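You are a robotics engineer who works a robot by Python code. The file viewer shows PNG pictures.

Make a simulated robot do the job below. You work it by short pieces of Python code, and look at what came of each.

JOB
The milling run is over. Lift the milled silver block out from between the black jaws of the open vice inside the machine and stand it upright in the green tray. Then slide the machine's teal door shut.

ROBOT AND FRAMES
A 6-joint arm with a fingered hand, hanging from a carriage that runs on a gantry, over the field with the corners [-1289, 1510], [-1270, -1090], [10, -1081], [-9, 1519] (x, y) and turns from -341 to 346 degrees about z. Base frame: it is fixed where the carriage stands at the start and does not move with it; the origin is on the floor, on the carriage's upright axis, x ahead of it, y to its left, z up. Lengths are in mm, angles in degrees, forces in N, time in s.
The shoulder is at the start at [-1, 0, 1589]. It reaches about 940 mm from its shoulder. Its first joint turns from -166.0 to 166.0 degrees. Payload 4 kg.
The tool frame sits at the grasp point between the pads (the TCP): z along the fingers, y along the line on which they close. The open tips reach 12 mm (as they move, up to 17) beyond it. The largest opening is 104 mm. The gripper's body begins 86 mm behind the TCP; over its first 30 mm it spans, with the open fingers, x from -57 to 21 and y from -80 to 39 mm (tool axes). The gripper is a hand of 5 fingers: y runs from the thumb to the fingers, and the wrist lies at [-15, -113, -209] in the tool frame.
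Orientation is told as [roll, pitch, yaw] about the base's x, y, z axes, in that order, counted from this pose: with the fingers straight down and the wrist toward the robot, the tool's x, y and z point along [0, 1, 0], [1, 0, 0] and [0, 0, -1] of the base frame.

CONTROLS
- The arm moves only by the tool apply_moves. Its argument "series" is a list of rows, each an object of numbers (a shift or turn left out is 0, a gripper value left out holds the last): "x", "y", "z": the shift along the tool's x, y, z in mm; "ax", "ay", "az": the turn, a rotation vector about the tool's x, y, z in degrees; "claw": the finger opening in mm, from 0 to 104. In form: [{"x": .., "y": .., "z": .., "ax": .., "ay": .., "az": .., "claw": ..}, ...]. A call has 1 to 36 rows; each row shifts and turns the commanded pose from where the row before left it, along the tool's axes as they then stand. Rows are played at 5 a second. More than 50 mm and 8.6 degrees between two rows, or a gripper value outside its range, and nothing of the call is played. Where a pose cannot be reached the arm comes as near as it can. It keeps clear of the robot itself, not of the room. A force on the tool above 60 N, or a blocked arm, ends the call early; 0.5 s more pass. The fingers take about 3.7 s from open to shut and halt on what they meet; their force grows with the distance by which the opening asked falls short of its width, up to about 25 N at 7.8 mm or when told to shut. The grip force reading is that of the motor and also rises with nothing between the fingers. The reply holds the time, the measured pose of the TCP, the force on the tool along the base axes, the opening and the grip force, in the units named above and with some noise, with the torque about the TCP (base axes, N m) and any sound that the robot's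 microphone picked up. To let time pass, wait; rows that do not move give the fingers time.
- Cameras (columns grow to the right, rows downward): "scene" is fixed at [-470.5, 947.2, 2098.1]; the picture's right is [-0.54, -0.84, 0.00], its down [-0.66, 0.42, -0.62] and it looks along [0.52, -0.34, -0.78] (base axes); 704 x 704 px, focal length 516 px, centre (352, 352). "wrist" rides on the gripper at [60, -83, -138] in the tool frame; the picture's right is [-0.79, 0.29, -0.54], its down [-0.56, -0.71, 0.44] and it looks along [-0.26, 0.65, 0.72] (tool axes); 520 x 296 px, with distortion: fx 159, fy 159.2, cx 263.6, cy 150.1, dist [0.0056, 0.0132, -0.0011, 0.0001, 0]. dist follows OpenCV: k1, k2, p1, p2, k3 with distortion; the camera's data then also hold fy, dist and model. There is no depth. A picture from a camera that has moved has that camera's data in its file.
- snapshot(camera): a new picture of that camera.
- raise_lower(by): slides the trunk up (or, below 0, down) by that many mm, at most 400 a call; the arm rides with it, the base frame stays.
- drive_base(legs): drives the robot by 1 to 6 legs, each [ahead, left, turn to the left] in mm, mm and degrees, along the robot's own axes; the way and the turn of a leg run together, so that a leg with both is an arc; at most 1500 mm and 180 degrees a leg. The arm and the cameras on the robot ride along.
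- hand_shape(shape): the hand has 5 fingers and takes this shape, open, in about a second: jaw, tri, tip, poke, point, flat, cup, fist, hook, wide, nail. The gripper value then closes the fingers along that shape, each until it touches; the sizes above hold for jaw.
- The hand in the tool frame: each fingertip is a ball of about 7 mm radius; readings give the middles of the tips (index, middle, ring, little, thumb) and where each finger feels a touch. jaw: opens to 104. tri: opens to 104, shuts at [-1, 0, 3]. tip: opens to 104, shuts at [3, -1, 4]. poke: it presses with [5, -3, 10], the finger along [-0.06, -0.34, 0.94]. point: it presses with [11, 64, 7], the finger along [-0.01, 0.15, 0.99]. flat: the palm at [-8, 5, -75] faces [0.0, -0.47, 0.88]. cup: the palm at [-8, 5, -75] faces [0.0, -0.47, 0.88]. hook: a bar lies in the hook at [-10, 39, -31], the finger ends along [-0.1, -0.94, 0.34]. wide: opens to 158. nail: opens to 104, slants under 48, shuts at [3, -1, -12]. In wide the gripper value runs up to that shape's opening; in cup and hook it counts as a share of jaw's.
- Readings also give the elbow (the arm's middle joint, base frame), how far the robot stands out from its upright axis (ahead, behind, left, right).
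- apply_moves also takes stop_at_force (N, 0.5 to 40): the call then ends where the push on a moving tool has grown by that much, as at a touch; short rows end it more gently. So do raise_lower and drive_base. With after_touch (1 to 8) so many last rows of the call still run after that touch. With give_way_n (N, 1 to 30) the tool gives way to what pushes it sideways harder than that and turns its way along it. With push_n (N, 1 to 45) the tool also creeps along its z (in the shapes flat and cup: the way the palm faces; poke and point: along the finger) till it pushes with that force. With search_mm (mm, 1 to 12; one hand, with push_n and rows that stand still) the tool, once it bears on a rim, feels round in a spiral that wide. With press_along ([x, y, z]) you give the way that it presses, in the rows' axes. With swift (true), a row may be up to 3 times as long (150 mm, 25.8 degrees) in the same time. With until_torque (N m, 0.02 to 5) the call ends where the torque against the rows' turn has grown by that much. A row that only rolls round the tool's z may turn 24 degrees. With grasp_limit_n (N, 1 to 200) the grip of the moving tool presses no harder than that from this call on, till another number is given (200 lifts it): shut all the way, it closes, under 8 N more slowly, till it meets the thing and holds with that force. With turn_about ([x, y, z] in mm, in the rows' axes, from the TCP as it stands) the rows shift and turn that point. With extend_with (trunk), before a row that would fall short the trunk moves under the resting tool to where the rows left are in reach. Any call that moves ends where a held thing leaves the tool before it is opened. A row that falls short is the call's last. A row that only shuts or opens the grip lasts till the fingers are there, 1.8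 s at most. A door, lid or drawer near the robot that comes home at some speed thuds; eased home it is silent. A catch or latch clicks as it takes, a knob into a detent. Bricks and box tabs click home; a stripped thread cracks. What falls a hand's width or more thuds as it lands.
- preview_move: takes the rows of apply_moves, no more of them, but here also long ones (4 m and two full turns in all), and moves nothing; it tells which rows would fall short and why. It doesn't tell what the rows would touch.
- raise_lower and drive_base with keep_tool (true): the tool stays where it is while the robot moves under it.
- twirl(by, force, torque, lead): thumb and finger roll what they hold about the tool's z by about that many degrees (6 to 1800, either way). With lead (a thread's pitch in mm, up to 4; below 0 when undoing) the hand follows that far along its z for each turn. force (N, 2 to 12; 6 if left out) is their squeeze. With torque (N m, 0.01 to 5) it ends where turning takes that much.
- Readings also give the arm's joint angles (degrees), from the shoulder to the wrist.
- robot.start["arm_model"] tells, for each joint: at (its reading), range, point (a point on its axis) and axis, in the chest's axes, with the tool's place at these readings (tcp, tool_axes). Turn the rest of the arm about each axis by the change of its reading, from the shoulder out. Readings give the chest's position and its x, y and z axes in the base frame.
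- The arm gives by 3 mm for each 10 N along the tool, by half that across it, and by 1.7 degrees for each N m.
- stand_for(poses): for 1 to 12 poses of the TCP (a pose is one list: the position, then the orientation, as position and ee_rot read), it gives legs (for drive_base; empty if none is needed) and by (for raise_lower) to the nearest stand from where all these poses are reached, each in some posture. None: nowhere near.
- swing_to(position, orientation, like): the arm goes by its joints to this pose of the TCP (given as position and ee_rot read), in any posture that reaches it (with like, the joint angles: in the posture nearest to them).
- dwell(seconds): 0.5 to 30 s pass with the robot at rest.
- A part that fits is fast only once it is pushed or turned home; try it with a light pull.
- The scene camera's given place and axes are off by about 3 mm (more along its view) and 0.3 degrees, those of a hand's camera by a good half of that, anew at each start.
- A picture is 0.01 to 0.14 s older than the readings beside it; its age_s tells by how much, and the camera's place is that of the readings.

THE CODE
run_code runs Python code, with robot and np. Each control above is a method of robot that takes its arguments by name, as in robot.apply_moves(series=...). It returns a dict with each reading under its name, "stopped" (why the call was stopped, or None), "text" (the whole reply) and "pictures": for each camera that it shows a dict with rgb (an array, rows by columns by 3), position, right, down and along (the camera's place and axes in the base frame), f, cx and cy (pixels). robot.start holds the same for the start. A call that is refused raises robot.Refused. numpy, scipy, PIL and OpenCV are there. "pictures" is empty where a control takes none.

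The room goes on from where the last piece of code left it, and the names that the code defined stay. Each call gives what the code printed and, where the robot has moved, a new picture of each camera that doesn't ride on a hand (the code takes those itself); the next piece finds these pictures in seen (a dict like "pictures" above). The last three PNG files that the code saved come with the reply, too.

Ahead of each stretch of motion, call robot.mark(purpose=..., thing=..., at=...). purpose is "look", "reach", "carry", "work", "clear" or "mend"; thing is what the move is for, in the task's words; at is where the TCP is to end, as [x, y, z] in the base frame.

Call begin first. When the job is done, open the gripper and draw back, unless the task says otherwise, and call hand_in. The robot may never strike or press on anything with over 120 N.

Request:
begin()

```text
The code runs in /workdir/runs/start0.
time: 0.0
position: [626.6, -157.6, 1388.5]
ee_rot: [0.1, 0.0, 0.1]
ft_force: [0.2, -0.6, 0.5]
torque: [0.0, 0.0, -0.01]
width: 103.8
grasp_force: 0.1
shape: jaw
fingertips: [[11.5, 57.8, 3.6], [-10.3, 60.1, 4.1], [-31.5, 59.4, -0.8], [-54.9, 54.7, -19.4], [0.7, -58.7, 2.1]]
joint angles: [14.3, 50.5, 0.0, 90.3, 30.6, -106.9, -41.0]
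elbow: [303.7, -77.6, 1378.9]
trunk travel left (down, up): [-539.0, 59.0]
robot x, y, heading: [1.2, -0.6, 0.0]
stands out: [704.0, 94.0, 101.0, 226.0]
chest position: [-0.7, 0.9, 1589.1]
chest axes: [[1.0, 0.0, 0.0], [0.0, 1.0, 0.0], [0.0, 0.0, 1.0]]
at 0 s; pictures: scene
```

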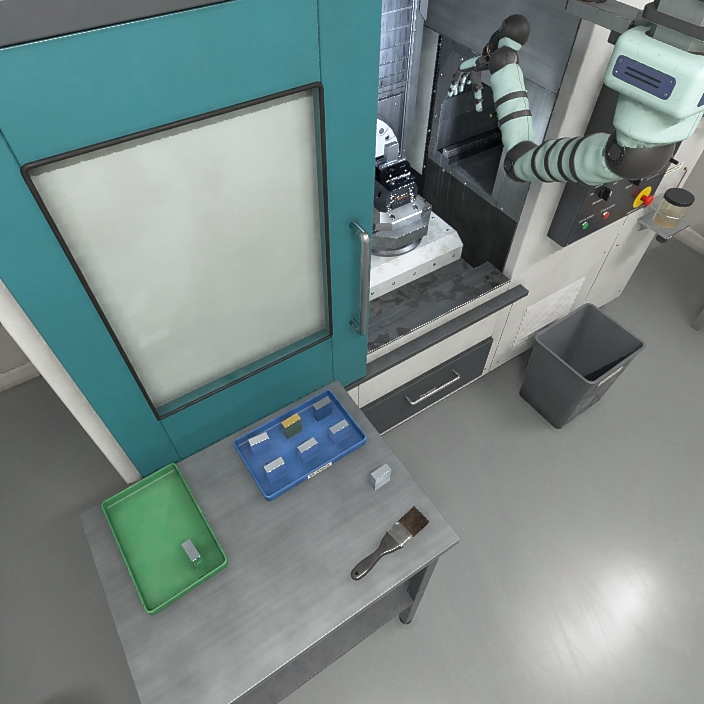

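```python
from PIL import Image
import json
print({k:v for k,v in robot.start.items() if k not in('pictures','text')})
s=robot.snapshot(camera="scene"); w=robot.snapshot(camera="wrist")
S0=s['pictures']['scene']; W0=w['pictures']['wrist']
print({k:v for k,v in S0.items() if k!='rgb'});print({k:v for k,v in W0.items() if k!='rgb'})
def save(p,name,box=None,sc=2):
    im=Image.fromarray(p['rgb'] if isinstance(p,dict) else p)
    if box: im=im.crop(box)
    im=im.resize((int(im.width*sc),int(im.height*sc)),Image.LANCZOS); im.save(name)
save(W0,'w0.png',sc=3); save(S0,'s0.png',(330,0,600,360),4); save(S0,'s0f.png',None,2)
```

```text
{'stopped': None, 'time': 0.0, 'position': [626.6, -157.6, 1388.5], 'ee_rot': [0.1, 0.0, 0.1], 'ft_force': [0.2, -0.6, 0.5], 'torque': [0.0, 0.0, -0.01], 'width': 103.8, 'grasp_force': 0.1, 'shape': 'jaw', 'fingertips': [[11.5, 57.8, 3.6], [-10.3, 60.1, 4.1], [-31.5, 59.4, -0.8], [-54.9, 54.7, -19.4], [0.7, -58.7, 2.1]], 'joint angles': [14.3, 50.5, 0.0, 90.3, 30.6, -106.9, -41.0], 'elbow': [303.7, -77.6, 1378.9], 'trunk travel left (down, up)': [-539.0, 59.0], 'robot x, y, heading': [1.2, -0.6, 0.0], 'stands out': [704.0, 94.0, 101.0, 226.0], 'chest position': [-0.7, 0.9, 1589.1], 'chest axes': [[1.0, 0.0, 0.0], [0.0, 1.0, 0.0], [0.0, 0.0, 1.0]], 'arm_model': {'at': [14.27, 50.47, 0.0, 90.33, 30.62, -106.92, -41.01], 'range': [[-164.0, 164.0], [-66.0, 124.0], [0.0, 0.0], [2.0, 147.0], [-84.0, 84.0], [-115.0, 115.0], [-172.0, 172.0]], 'point': [[0.0, 0.0, 102.8], [0.0, 0.0, 0.0], [84.3, -21.4, -71.8], [304.1, -77.4, -210.3], [482.9, -122.9, -43.4], [514.3, -171.9, 8.7], [556.4, -171.9, -47.2]], 'axis': [[0.0, 0.0, -1.0], [-0.2465, -0.9691, 0.0], [0.0, 0.0, 0.0], [-0.2465, -0.9691, 0.0], [0.7511, -0.1911, -0.632], [-0.5241, -0.7546, -0.3947], [0.6017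, -0.0002, -0.7987]], 'slides': [False, False, False, False, False, False, False], 'tcp': [627.8, -157.0, -200.5], 'tool_axes': [[0.0001, 1.0, -0.0001], [1.0, -0.0001, -0.0001], [-0.0001, -0.0001, -1.0]]}}
{'position': array([-470.5,  947.2, 2098.1]), 'right': array([-0.5426, -0.84  ,  0.    ]), 'down': array([-0.6576,  0.4248, -0.6222]), 'along': array([ 0.5226, -0.3376, -0.7829]), 'f': 516.2, 'cx': 352.0, 'cy': 352.0, 'age_s': 0.063}
{'position': array([ 543.9,  -96.5, 1525.9]), 'right': array([ 0.2877, -0.7888,  0.5432]), 'down': array([-0.7062, -0.5578, -0.4361]), 'along': array([ 0.6469, -0.2582, -0.7175]), 'f': 159.0, 'cx': 263.6, 'cy': 150.1, 'fy': 159.2, 'dist': array([ 0.0056,  0.0132, -0.0011,  0.0001,  0.    ]), 'model': 'radial', 'age_s': 0.047}
at 0 s; pictures: w0.png, s0.png, s0f.png
```

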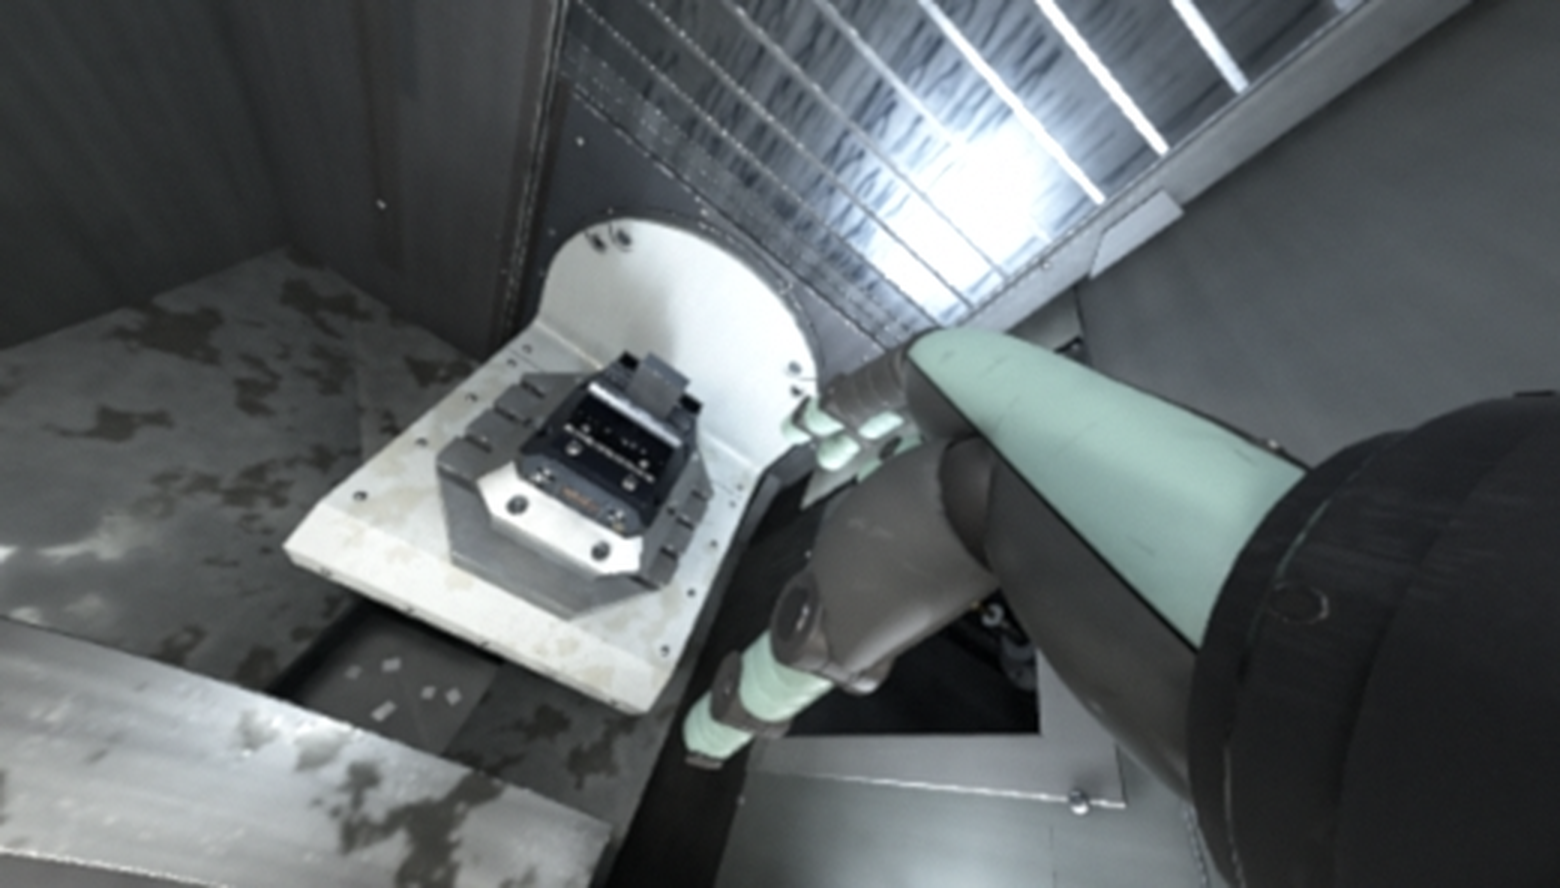

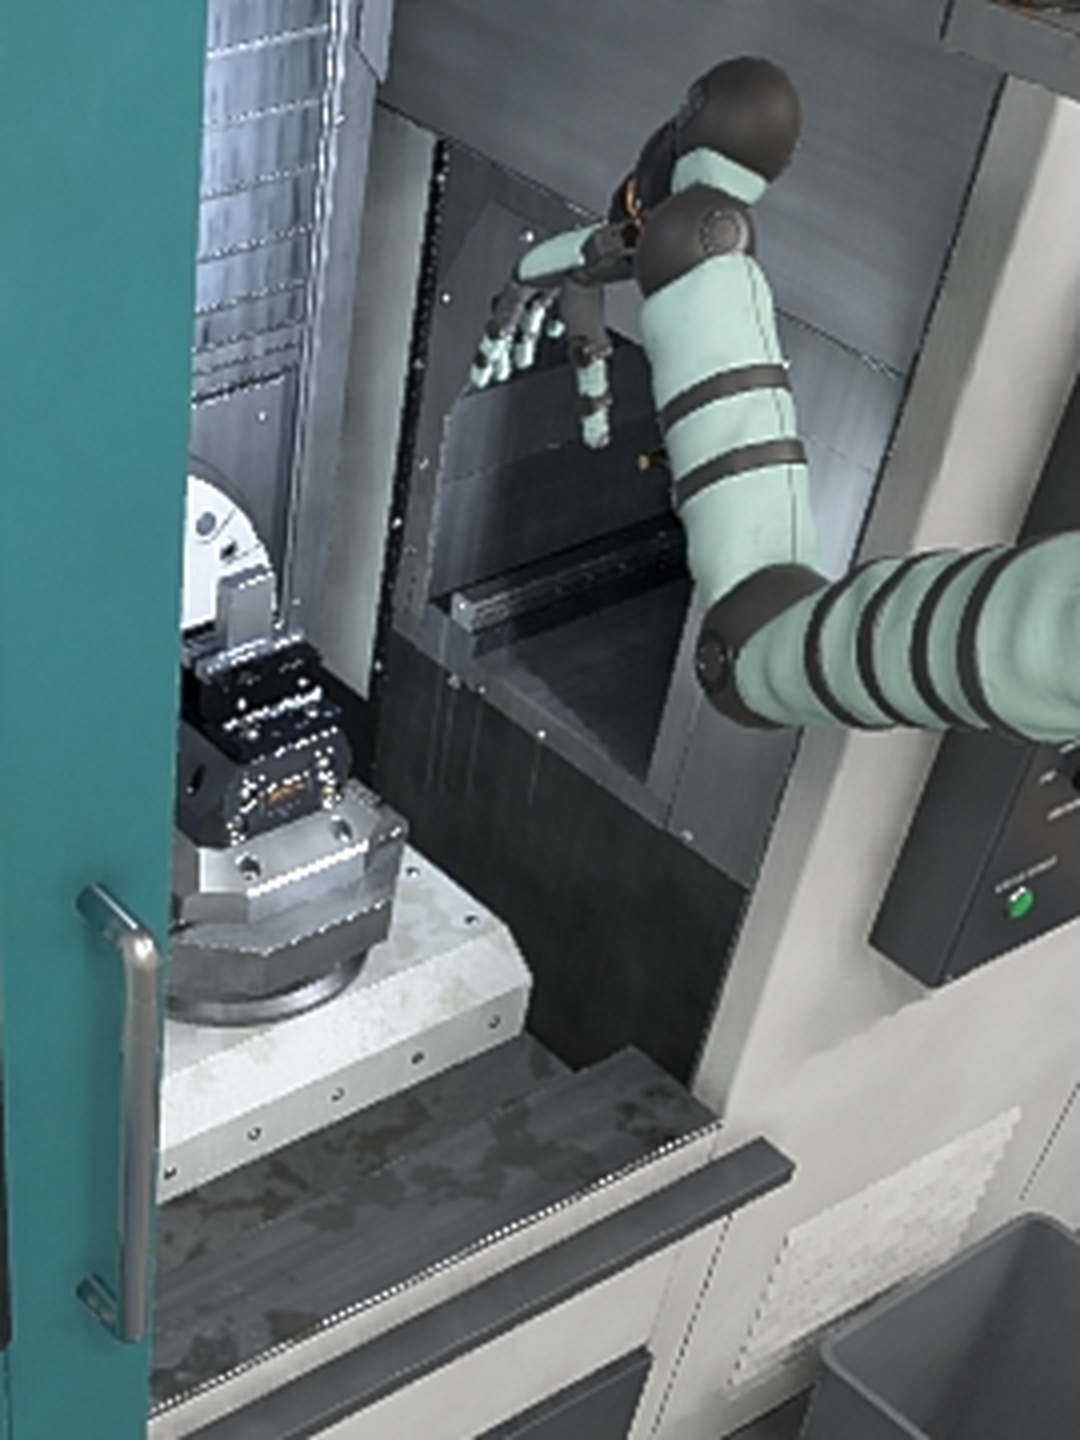

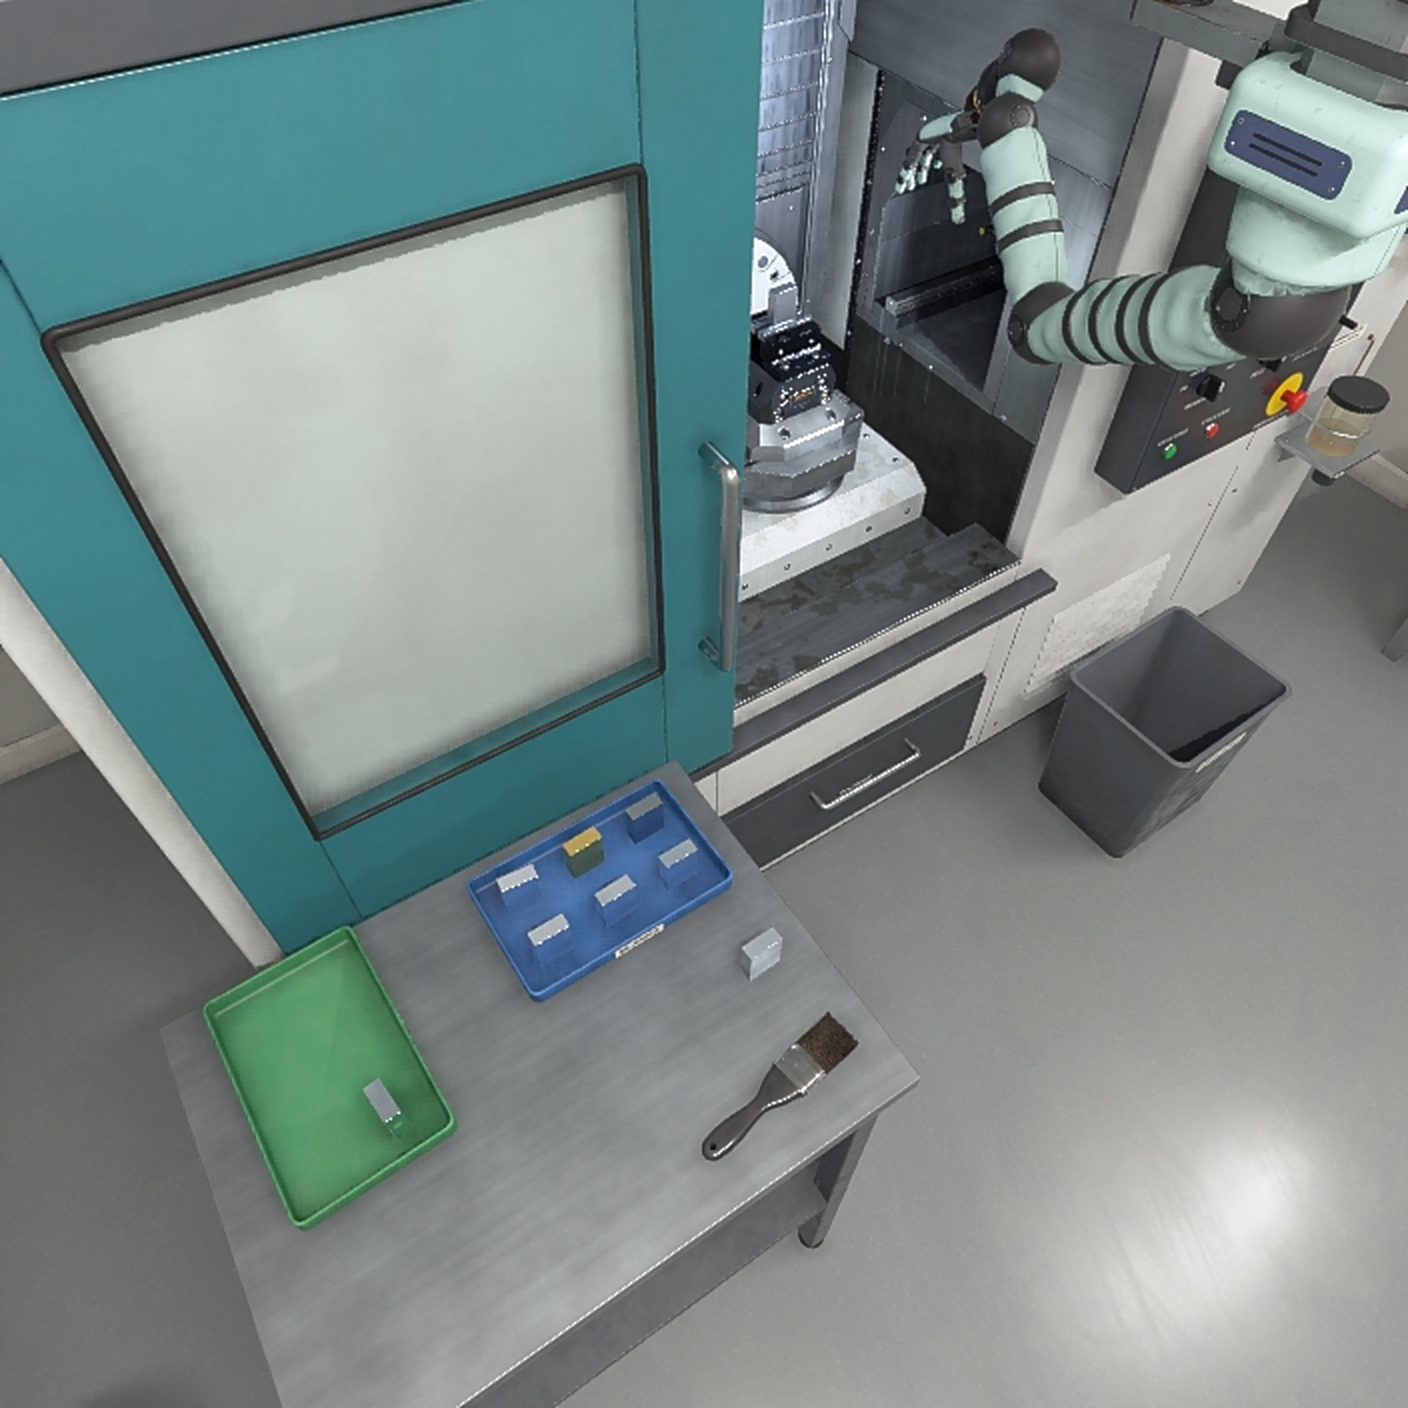

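```python
import cv2
from PIL import ImageDraw
def avg(cam,n=8):
    ps=[robot.snapshot(camera=cam)['pictures'][cam] for _ in range(n)]
    p=dict(ps[-1]); p['rgb']=np.mean([q['rgb'].astype(float) for q in ps],0).round().astype(np.uint8)
    for k in ('position','right','down','along'): p[k]=np.mean([q[k] for q in ps],0)
    return p
S0=avg('scene'); W0=avg('wrist')
def zoom(p,name,box,sc,gamma=1.0,pts=None,grid=10):
    a=(255*(p['rgb']/255.)**gamma).astype(np.uint8)
    im=Image.fromarray(a).crop(box); im=im.resize((im.width*sc,im.height*sc),Image.BICUBIC)
    d=ImageDraw.Draw(im)
    if grid:
        for x in range((box[0]//grid+1)*grid,box[2],grid):
            X=(x-box[0])*sc; d.line([(X,0),(X,8)],fill=(255,255,0)); d.text((X+2,8),str(x),fill=(255,255,0))
        for y in range((box[1]//grid+1)*grid,box[3],grid):
            Y=(y-box[1])*sc; d.line([(0,Y),(8,Y)],fill=(255,255,0)); d.text((10,Y-4),str(y),fill=(255,255,0))
    if pts is not None:
        for u,v in pts:
            X=(u-box[0])*sc;Y=(v-box[1])*sc
            d.ellipse([X-2,Y-2,X+2,Y+2],fill=(255,0,0))
    im.save(name)
zoom(S0,'a.png',(365,125,425,195),16); zoom(W0,'b.png',(175,105,250,180),14,0.8)
zoom(S0,'c.png',(220,380,410,510),7)
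print(W0['position'])
```

```text
[ 543.9  -96.5 1525.9]
at 0 s; pictures: a.png, b.png, c.png
```

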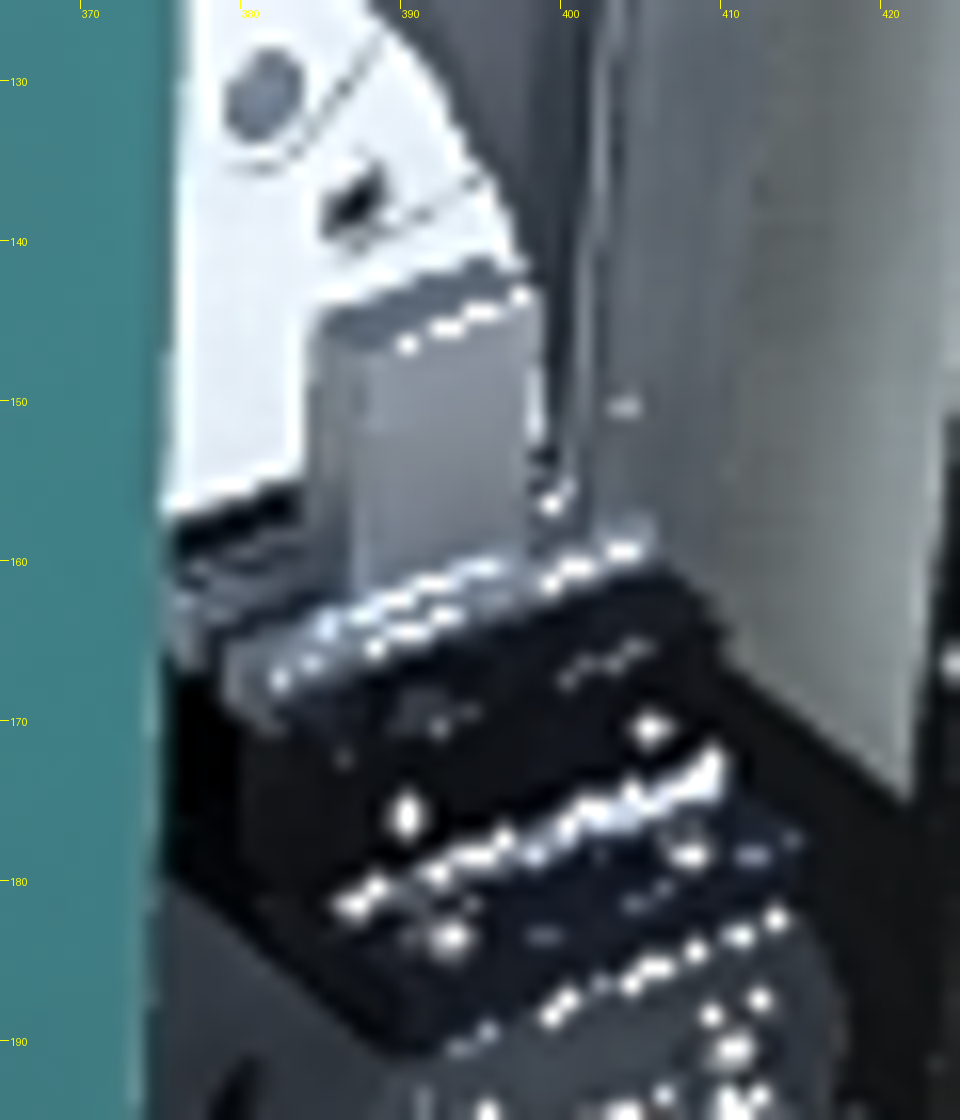

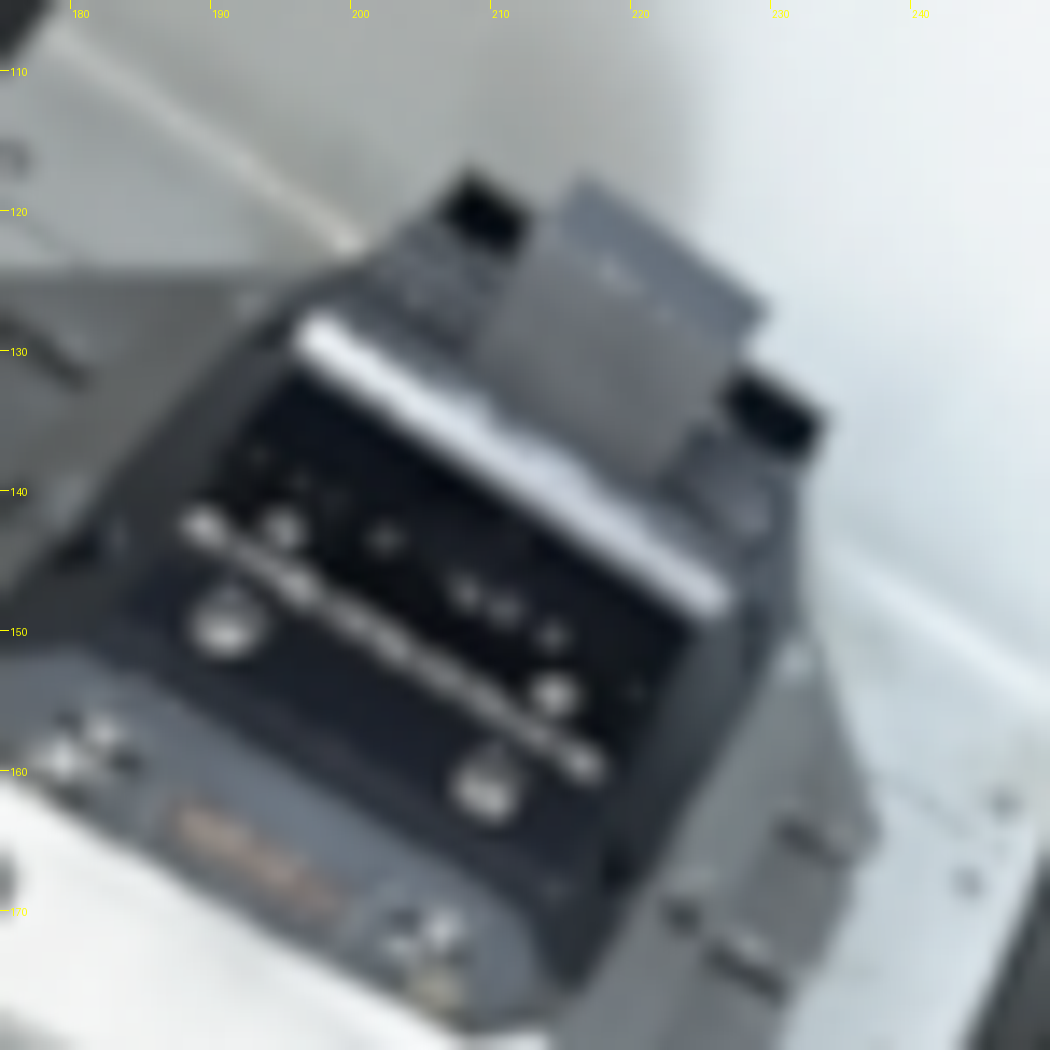

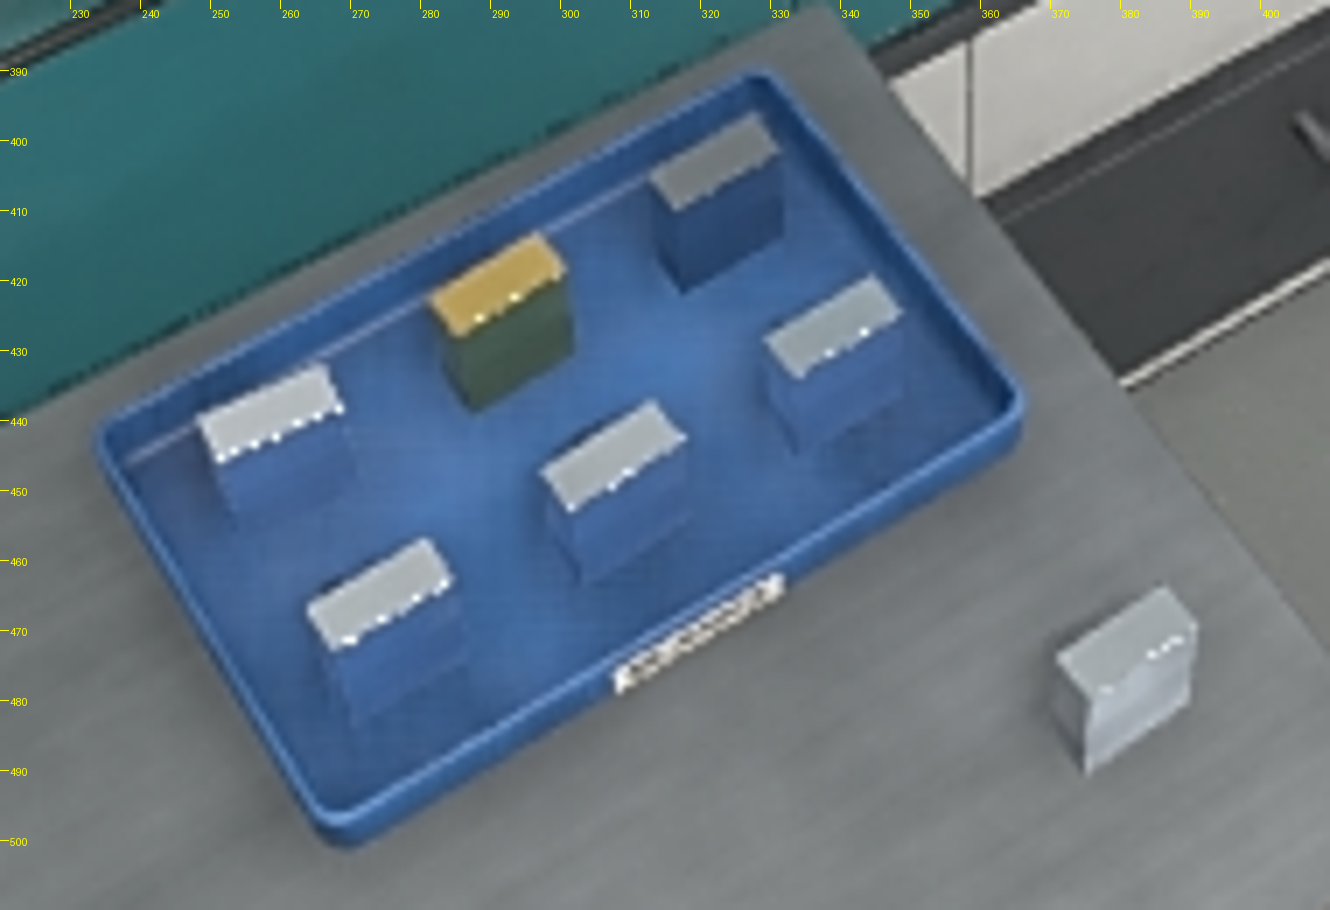

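```python
def ray(p,u,v):
    if 'dist' in p:
        K=np.array([[p['f'],0,p['cx']],[0,p['fy'],p['cy']],[0,0,1]])
        x,y=cv2.undistortPoints(np.array([[[u,v]]],float),K,np.array(p['dist']))[0,0]
    else: x,y=(u-p['cx'])/p['f'],(v-p['cy'])/p['f']
    d=p['along']+x*p['right']+y*p['down']; return np.array(p['position']),d/np.linalg.norm(d)
def proj(p,P):
    P=np.atleast_2d(P)-p['position']; c=np.stack([P@p['right'],P@p['down'],P@p['along']],1)
    if 'dist' in p:
        K=np.array([[p['f'],0,p['cx']],[0,p['fy'],p['cy']],[0,0,1]])
        return cv2.projectPoints(c,np.zeros(3),np.zeros(3),K,np.array(p['dist']))[0][:,0]
    return c[:,:2]/c[:,2:]*p['f']+[p['cx'],p['cy']]
def tri(*obs):
    A=np.zeros((3,3));b=np.zeros(3);rs=[ray(*o) for o in obs]
    for o,d in rs:
        M=np.eye(3)-np.outer(d,d);A+=M;b+=M@o
    X=np.linalg.solve(A,b)
    return X.round(1),[round(float(np.linalg.norm(np.cross(X-o,d))),1) for o,d in rs]
def onp(p,u,v,ax,val):
    o,d=ray(p,u,v); return (o+d*(val-o[ax])/d[ax]).round(1)
for a,b in [((384.9,144.3),(216.8,117.5)),((387.9,147.2),(214.5,121.3)),((398.8,143.3),(227.7,130.7)),((395.9,140.8),(230,127.3))]:
    print(tri((S0,*a),(W0,*b)))
# bolts on plate
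print(tri((S0,392.3,216.8),(W0,518/3,504/3)),tri((S0,415.5,207.3),(W0,601/3,551/3)))
# near jaw top
print(tri((S0,381,168),(W0,196.5,128.5)),tri((S0,405.5,159),(W0,226.8,148.2)))
zoom(S0,'a.png',(90,450,240,625),7); zoom(S0,'b.png',(325,205,395,400),7); zoom(S0,'c.png',(330,220,560,450),5)
```

```text
(array([ 877.,  -56., 1149.]), [3.8, 3.8])
(array([ 862. ,  -57.8, 1145.3]), [4.4, 4.4])
(array([ 861.7, -103.9, 1145.4]), [4.3, 4.3])
(array([ 877.6, -103.5, 1146.8]), [3.7, 3.7])
(array([767.1, -25.9, 924.7]), [2.4, 2.4]) (array([ 768.2, -134.2,  922.4]), [1.7, 1.7])
(array([ 849.8,  -23.7, 1082.8]), [3.9, 3.9]) (array([ 854.9, -134.9, 1077.9]), [3.5, 3.5])
at 0 s; pictures: a.png, b.png, c.png
```

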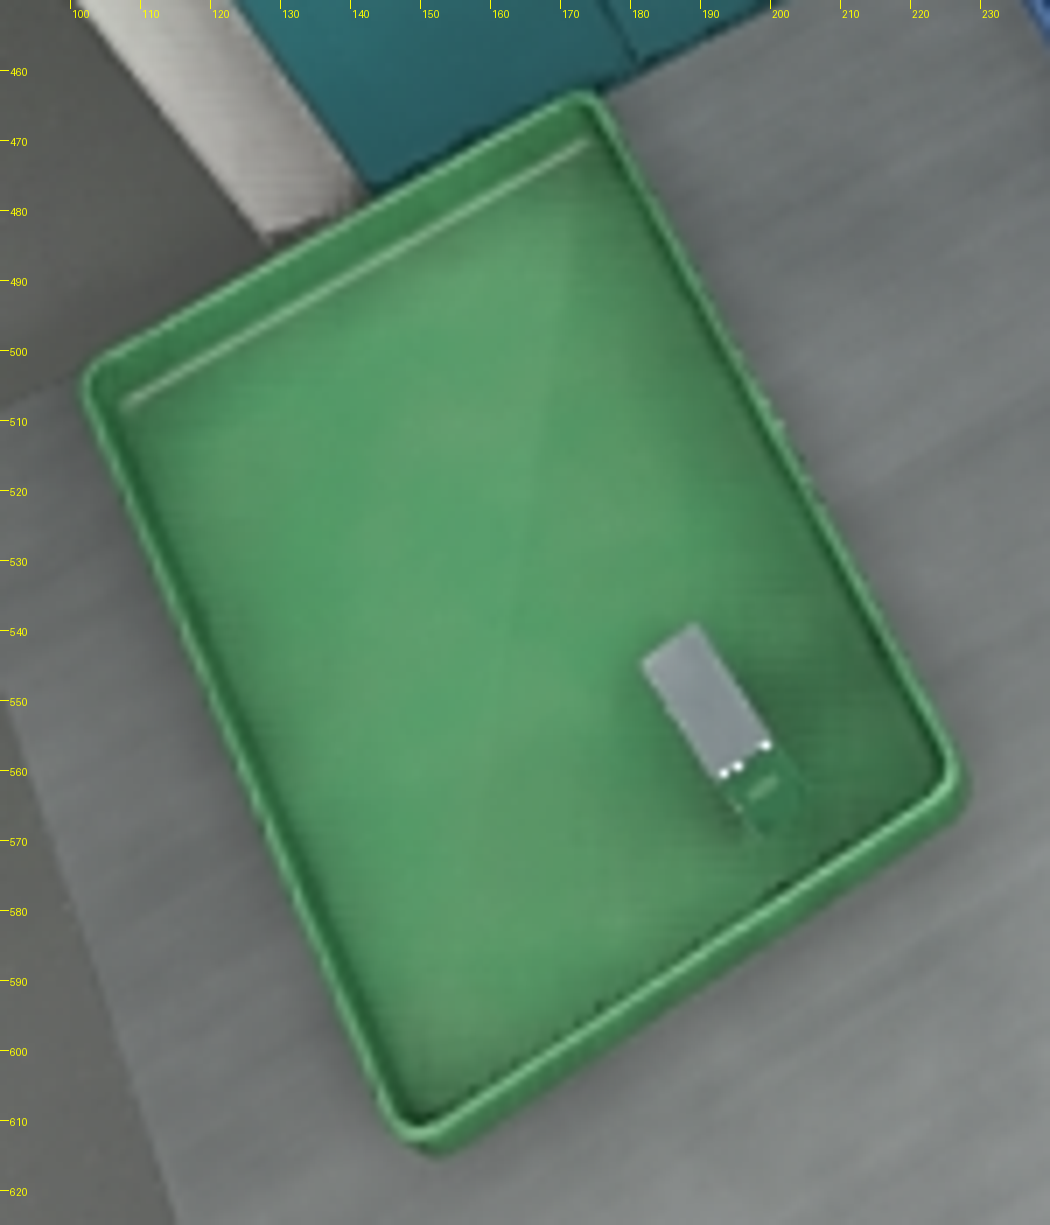

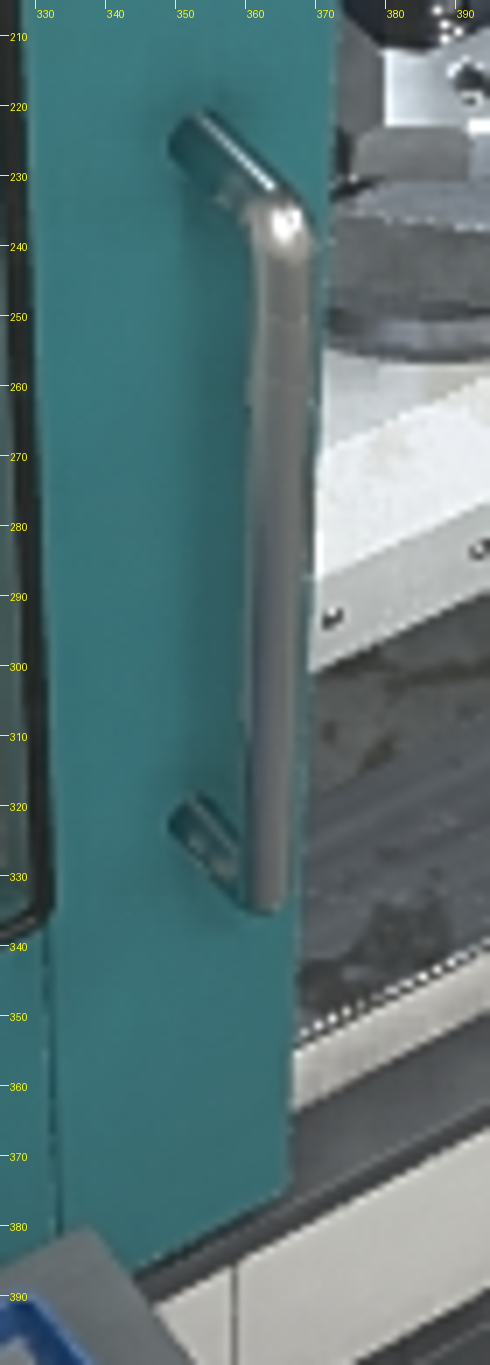

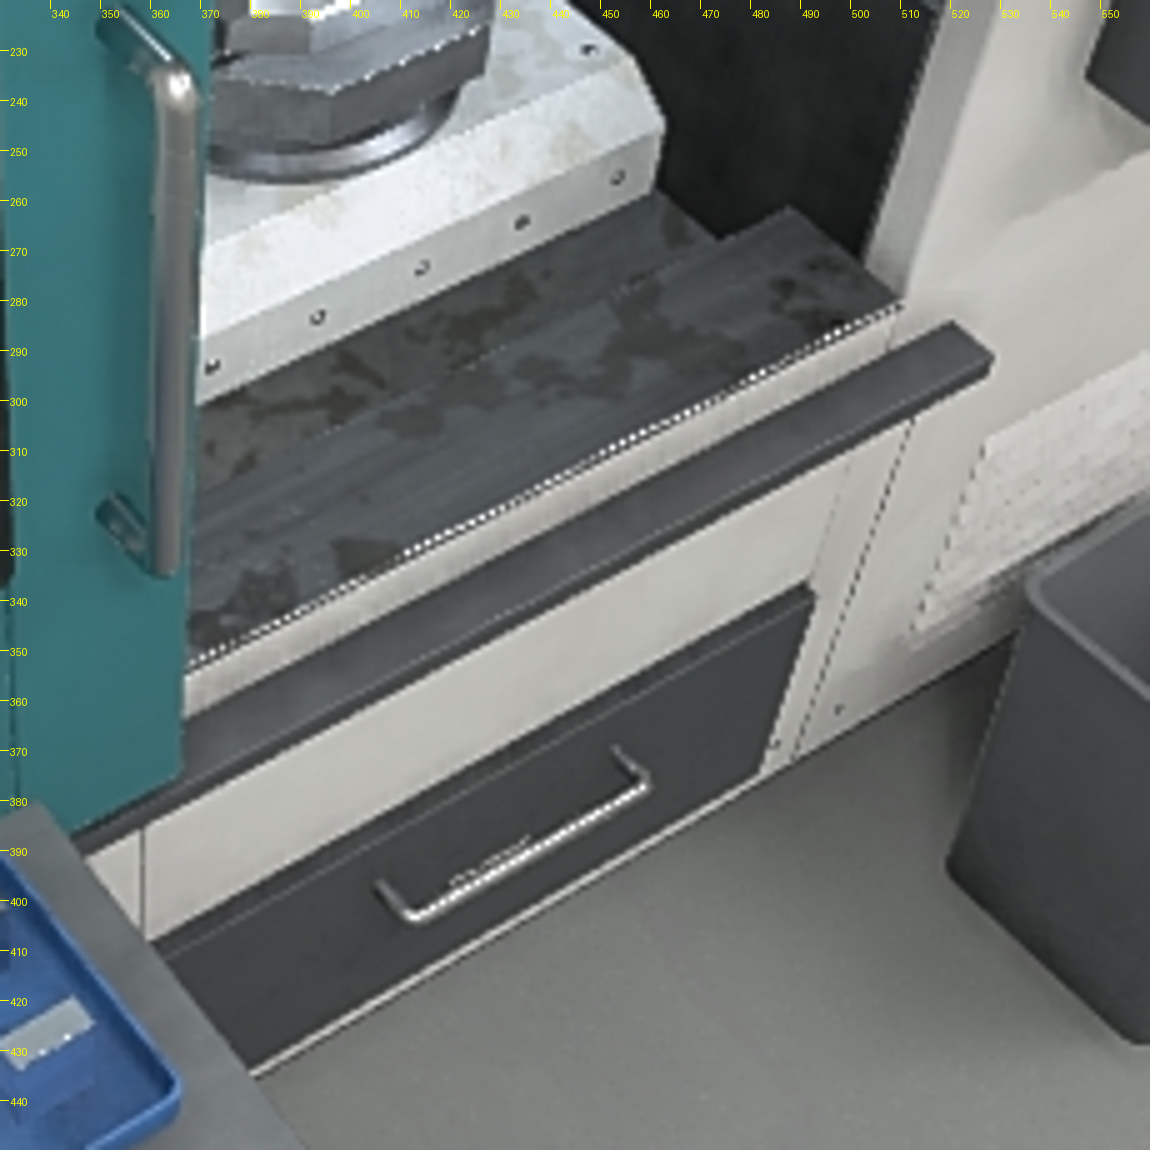

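```python
print('floor line',onp(S0,380,435.5,2,0),onp(S0,488,372,2,0),onp(S0,622,296,2,0))
print('leg',onp(S0,405.5,620,2,0))
for z in (700,750,800,850,900):
    print(z,'table',onp(S0,459.5,540,2,z),onp(S0,337,380.5,2,z),onp(S0,80,515,2,z))
for x in (400,430,460,490,520):
    print(x,'sill',onp(S0,367,353,0,x),onp(S0,510,281,0,x),'door',onp(S0,366,375,0,x),onp(S0,381.5,0,0,x),'jamb',onp(S0,580,22,0,x))
print('fingertips',proj(S0,[[626.6+57.8,-157.6+11.5,1385],[626.6-58.7,-157.6+.7,1386.4]]))
ft=np.array(robot.start['fingertips']); R0=np.array([[0,1,0],[1,0,0],[0,0,-1.]]).T
FT=np.array([627.2,-157.3,1388.5])+ft@R0.T
zoom(S0,'a.png',(435,50,505,120),12,pts=proj(S0,FT)); zoom(W0,'b.png',(200,110,340,280),6,pts=proj(W0,FT))
zoom(W0,'c.png',(0,0,520,296),3,0.6,grid=20)
```

```text
floor line [448.  200.5   0. ] [ 450.3 -463.1    0. ] [  439.  -1466.6     0. ]
leg [-233.4  560.     0. ]
700 table [-234.9  451.6  700. ] [388.4 451.5 700. ] [ 387.3 1288.6  700. ]
750 table [-243.3  469.4  750. ] [357.7 469.3 750. ] [ 356.6 1276.4  750. ]
800 table [-251.8  487.1  800. ] [327. 487. 800.] [ 325.9 1264.2  800. ]
850 table [-260.2  504.8  850. ] [296.2 504.7 850. ] [ 295.2 1252.   850. ]
900 table [-268.6  522.5  900. ] [265.5 522.4 900. ] [ 264.6 1239.8  900. ]
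400 sill [400.  325.3 748. ] [ 400.  -324.8  740. ] door [400.  326.1 623.7] [ 400.   321.9 1766. ] jamb [ 400.  -266.  1621.4]
430 sill [430.  303.9 701.5] [ 430.  -368.7  693.2] door [430.  304.7 572.8] [ 430.   300.3 1754.6] jamb [ 430.  -307.8 1605. ]
460 sill [460.  282.4 654.9] [ 460.  -412.5  646.4] door [460.  283.3 522. ] [ 460.   278.8 1743.1] jamb [ 460.  -349.6 1588.6]
490 sill [490.  261.  608.4] [ 490.  -456.3  599.6] door [490.  261.9 471.2] [ 490.   257.2 1731.7] jamb [ 490.  -391.4 1572.1]
520 sill [520.  239.6 561.9] [ 520.  -500.2  552.8] door [520.  240.5 420.4] [ 520.   235.7 1720.2] jamb [ 520.  -433.2 1555.7]
fingertips [[450.36313462  88.93069582]
 [479.59796681 103.45111942]]
at 0 s; pictures: a.png, b.png, c.png
```

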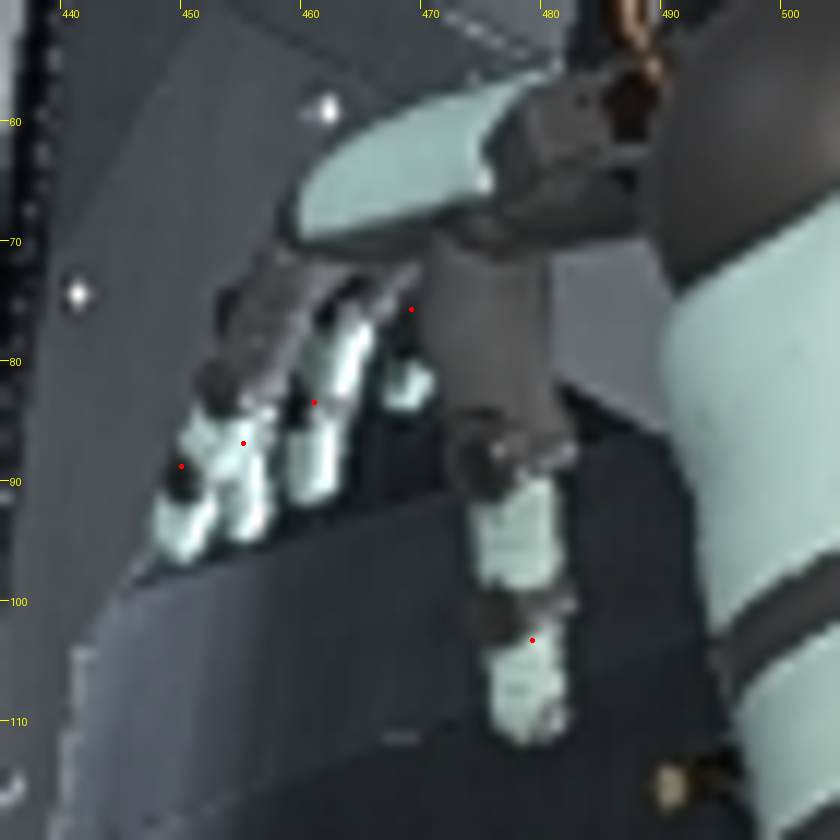

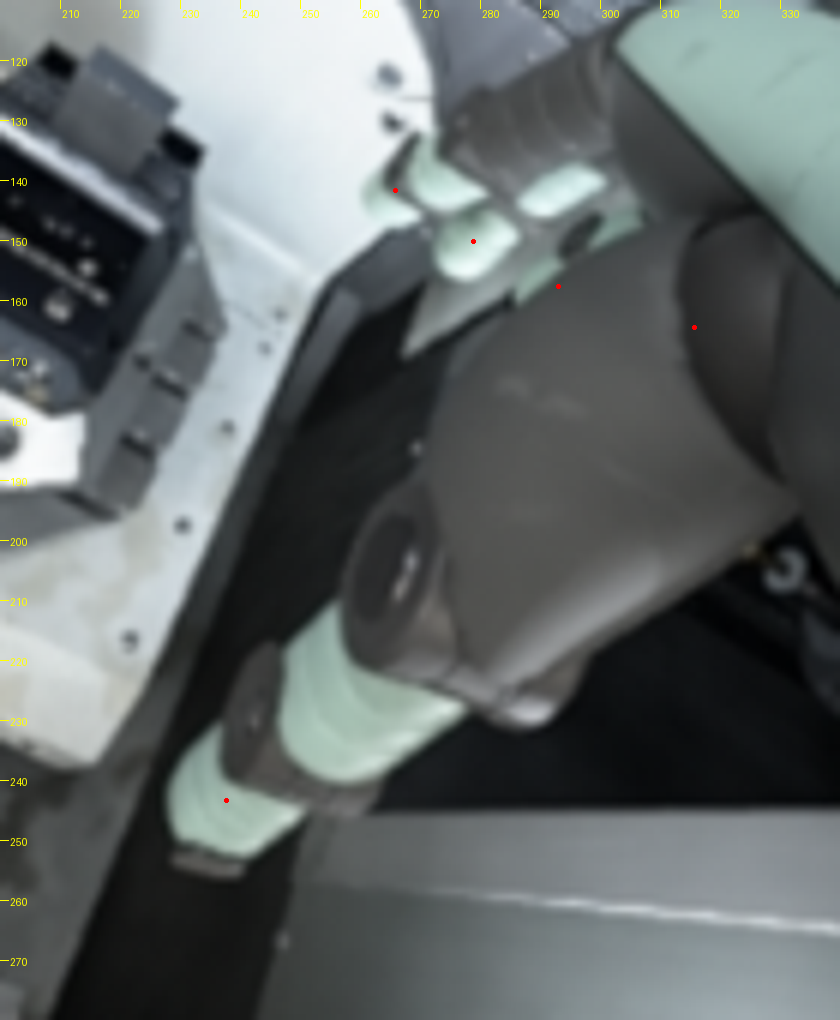

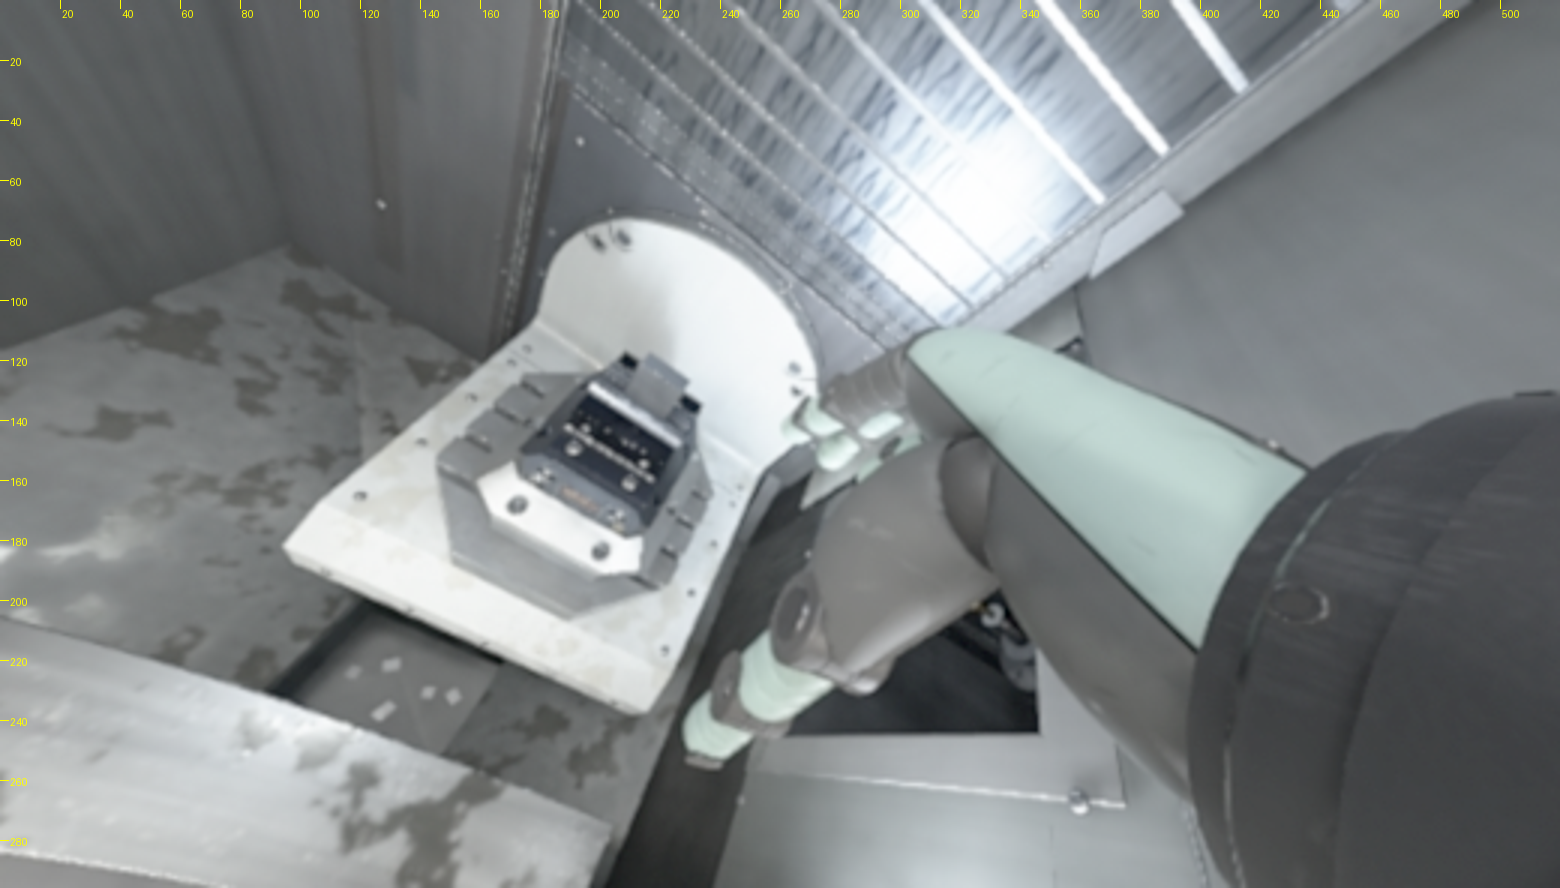

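```python
from scipy.spatial.transform import Rotation as Rot
from scipy.optimize import least_squares
def adj(p,q):
    p=dict(p);R=Rot.from_rotvec(np.radians(q[:3])).as_matrix()
    for k in('right','down','along'):p[k]=R@p[k]
    p['position']=p['position']+q[3:6];return p
known=[(FT[i],uv) for i,uv in enumerate([(450.2,94),(455.4,92.3),(460.9,89.2),(468.8,81.5),(478.6,109)])]
pairs=[((384.9,144.3),(216.8,117.5)),((387.9,147.2),(214.5,121.3)),((398.8,143.3),(227.7,130.7)),((395.9,140.8),(230,127.3)),((392.3,216.8),(518/3,504/3)),((415.5,207.3),(601/3,551/3)),((447.8,229.8),(221.6,216.6)),((487.6,261),(611/3,826/3))]
def res(q):
    s=adj(S0,q[:6]);w=adj(W0,q[6:]);r=[]
    for P,uv in known:r+=list((proj(s,P)[0]-uv)/1.0)
    for a,b in pairs:
        o1,d1=ray(s,*a);o2,d2=ray(w,*b);n=np.cross(d1,d2);r.append((o1-o2)@n/np.linalg.norm(n)/3)
    n=np.cross(ray(s,366,375)[1],ray(s,381.5,0)[1]);r.append(np.degrees(n[2]/np.linalg.norm(n))/0.1)
    return np.r_[r,q[:3]/.3,q[3:6]/3,q[6:9]/.2,q[9:]/1.7]
o=least_squares(res,np.zeros(12));print(o.x.round(2),o.fun.round(1))
qS=o.x[:6];S=adj(S0,qS);W=adj(W0,o.x[6:])
for a,b in pairs:print(tri((S,*a),(W,*b)))
print(tri((S,381,168),(W,196.5,128.5)),tri((S,405.5,159),(W,226.8,148.2)))
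print('floor line',onp(S,380,435.5,2,0),onp(S,488,372,2,0),onp(S,622,296,2,0))
print('leg',onp(S,405.5,620,2,0))
for z in (700,750,800,850,900):
    print(z,'table',onp(S,459.5,540,2,z),onp(S,337,380.5,2,z),onp(S,80,515,2,z))
for x in (400,430,460,490):
    print(x,'sill',onp(S,367,353,0,x),onp(S,510,281,0,x),'door',onp(S,366,375,0,x),onp(S,381.5,0,0,x),'jamb',onp(S,580,22,0,x), 'wsill',onp(W,0,283.5,0,x),onp(W,76,295.5,0,x))
```

```text
[-0.37 -0.21  0.09  0.54 -0.3   1.38  0.03 -0.09  0.01  0.56  0.25  0.54] [-0.4  0.1 -0.5 -0.1 -0.1 -0.3  0.1 -0.3  0.3 -0.4  0.5  0.   0.1  0.6
 -0.2 -0.2 -0.5  0.5  0.  -1.2 -0.7  0.3  0.2 -0.1  0.5  0.1 -0.5  0.
  0.3  0.1  0.3]
(array([ 871.2,  -55.4, 1164.4]), [0.8, 0.8])
(array([ 856.2,  -57.1, 1161.1]), [0.0, 0.0])
(array([ 854.2, -101.7, 1162.8]), [0.1, 0.1])
(array([ 870.1, -101.3, 1164. ]), [0.9, 0.9])
(array([763.7, -26.3, 943.8]), [0.2, 0.2])
(array([ 762.9, -131.4,  945. ]), [0.2, 0.2])
(array([ 740.9, -296.9,  787.4]), [0.7, 0.7])
(array([ 539.3, -340.6,  750.6]), [0.8, 0.8])
(array([ 844.8,  -23.9, 1099. ]), [0.1, 0.1]) (array([ 846.3, -131.3, 1098.3]), [0.1, 0.1])
floor line [461.6 184.9   0. ] [ 466.9 -484.7    0. ] [  460.1 -1502.3     0. ]
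leg [-224.1  545.8    0. ]
700 table [-227.5  440.8  700. ] [399.6 441.  700. ] [ 393.8 1281.4  700. ]
750 table [-236.2  458.9  750. ] [368.5 459.  750. ] [ 362.9 1269.4  750. ]
800 table [-244.9  477.   800. ] [337.5 477.1 800. ] [ 332.1 1257.5  800. ]
850 table [-253.5  495.1  850. ] [306.4 495.2 850. ] [ 301.2 1245.5  850. ]
900 table [-262.2  513.2  900. ] [275.3 513.3 900. ] [ 270.3 1233.6  900. ]
400 sill [400.  322.5 766.4] [ 400.  -321.3  764.3] door [400.  322.8 643.8] [ 400.   322.9 1775.6] jamb [ 400.  -261.9 1636. ] wsill [400.  134.5 661. ] [400.  -24.6 649.7]
430 sill [430.  300.9 720.5] [ 430.  -365.   718.3] door [430.  301.3 593.6] [ 430.   301.4 1764.4] jamb [ 430.  -303.6 1620. ] wsill [430.   86.6 840.7] [430.  -39.5 831.8]
460 sill [460.  279.4 674.5] [ 460.  -408.8  672.3] door [460.  279.8 543.4] [ 460.   279.8 1753.2] jamb [ 460.  -345.3 1604. ] wsill [ 460.    38.6 1020.4] [ 460.   -54.4 1013.8]
490 sill [490.  257.9 628.5] [ 490.  -452.5  626.2] door [490.  258.3 493.2] [ 490.   258.3 1742.1] jamb [ 490.  -387.  1588.1] wsill [ 490.    -9.3 1200.2] [ 490.   -69.3 1195.9]
at 0 s; pictures: none, as the robot has not moved
```

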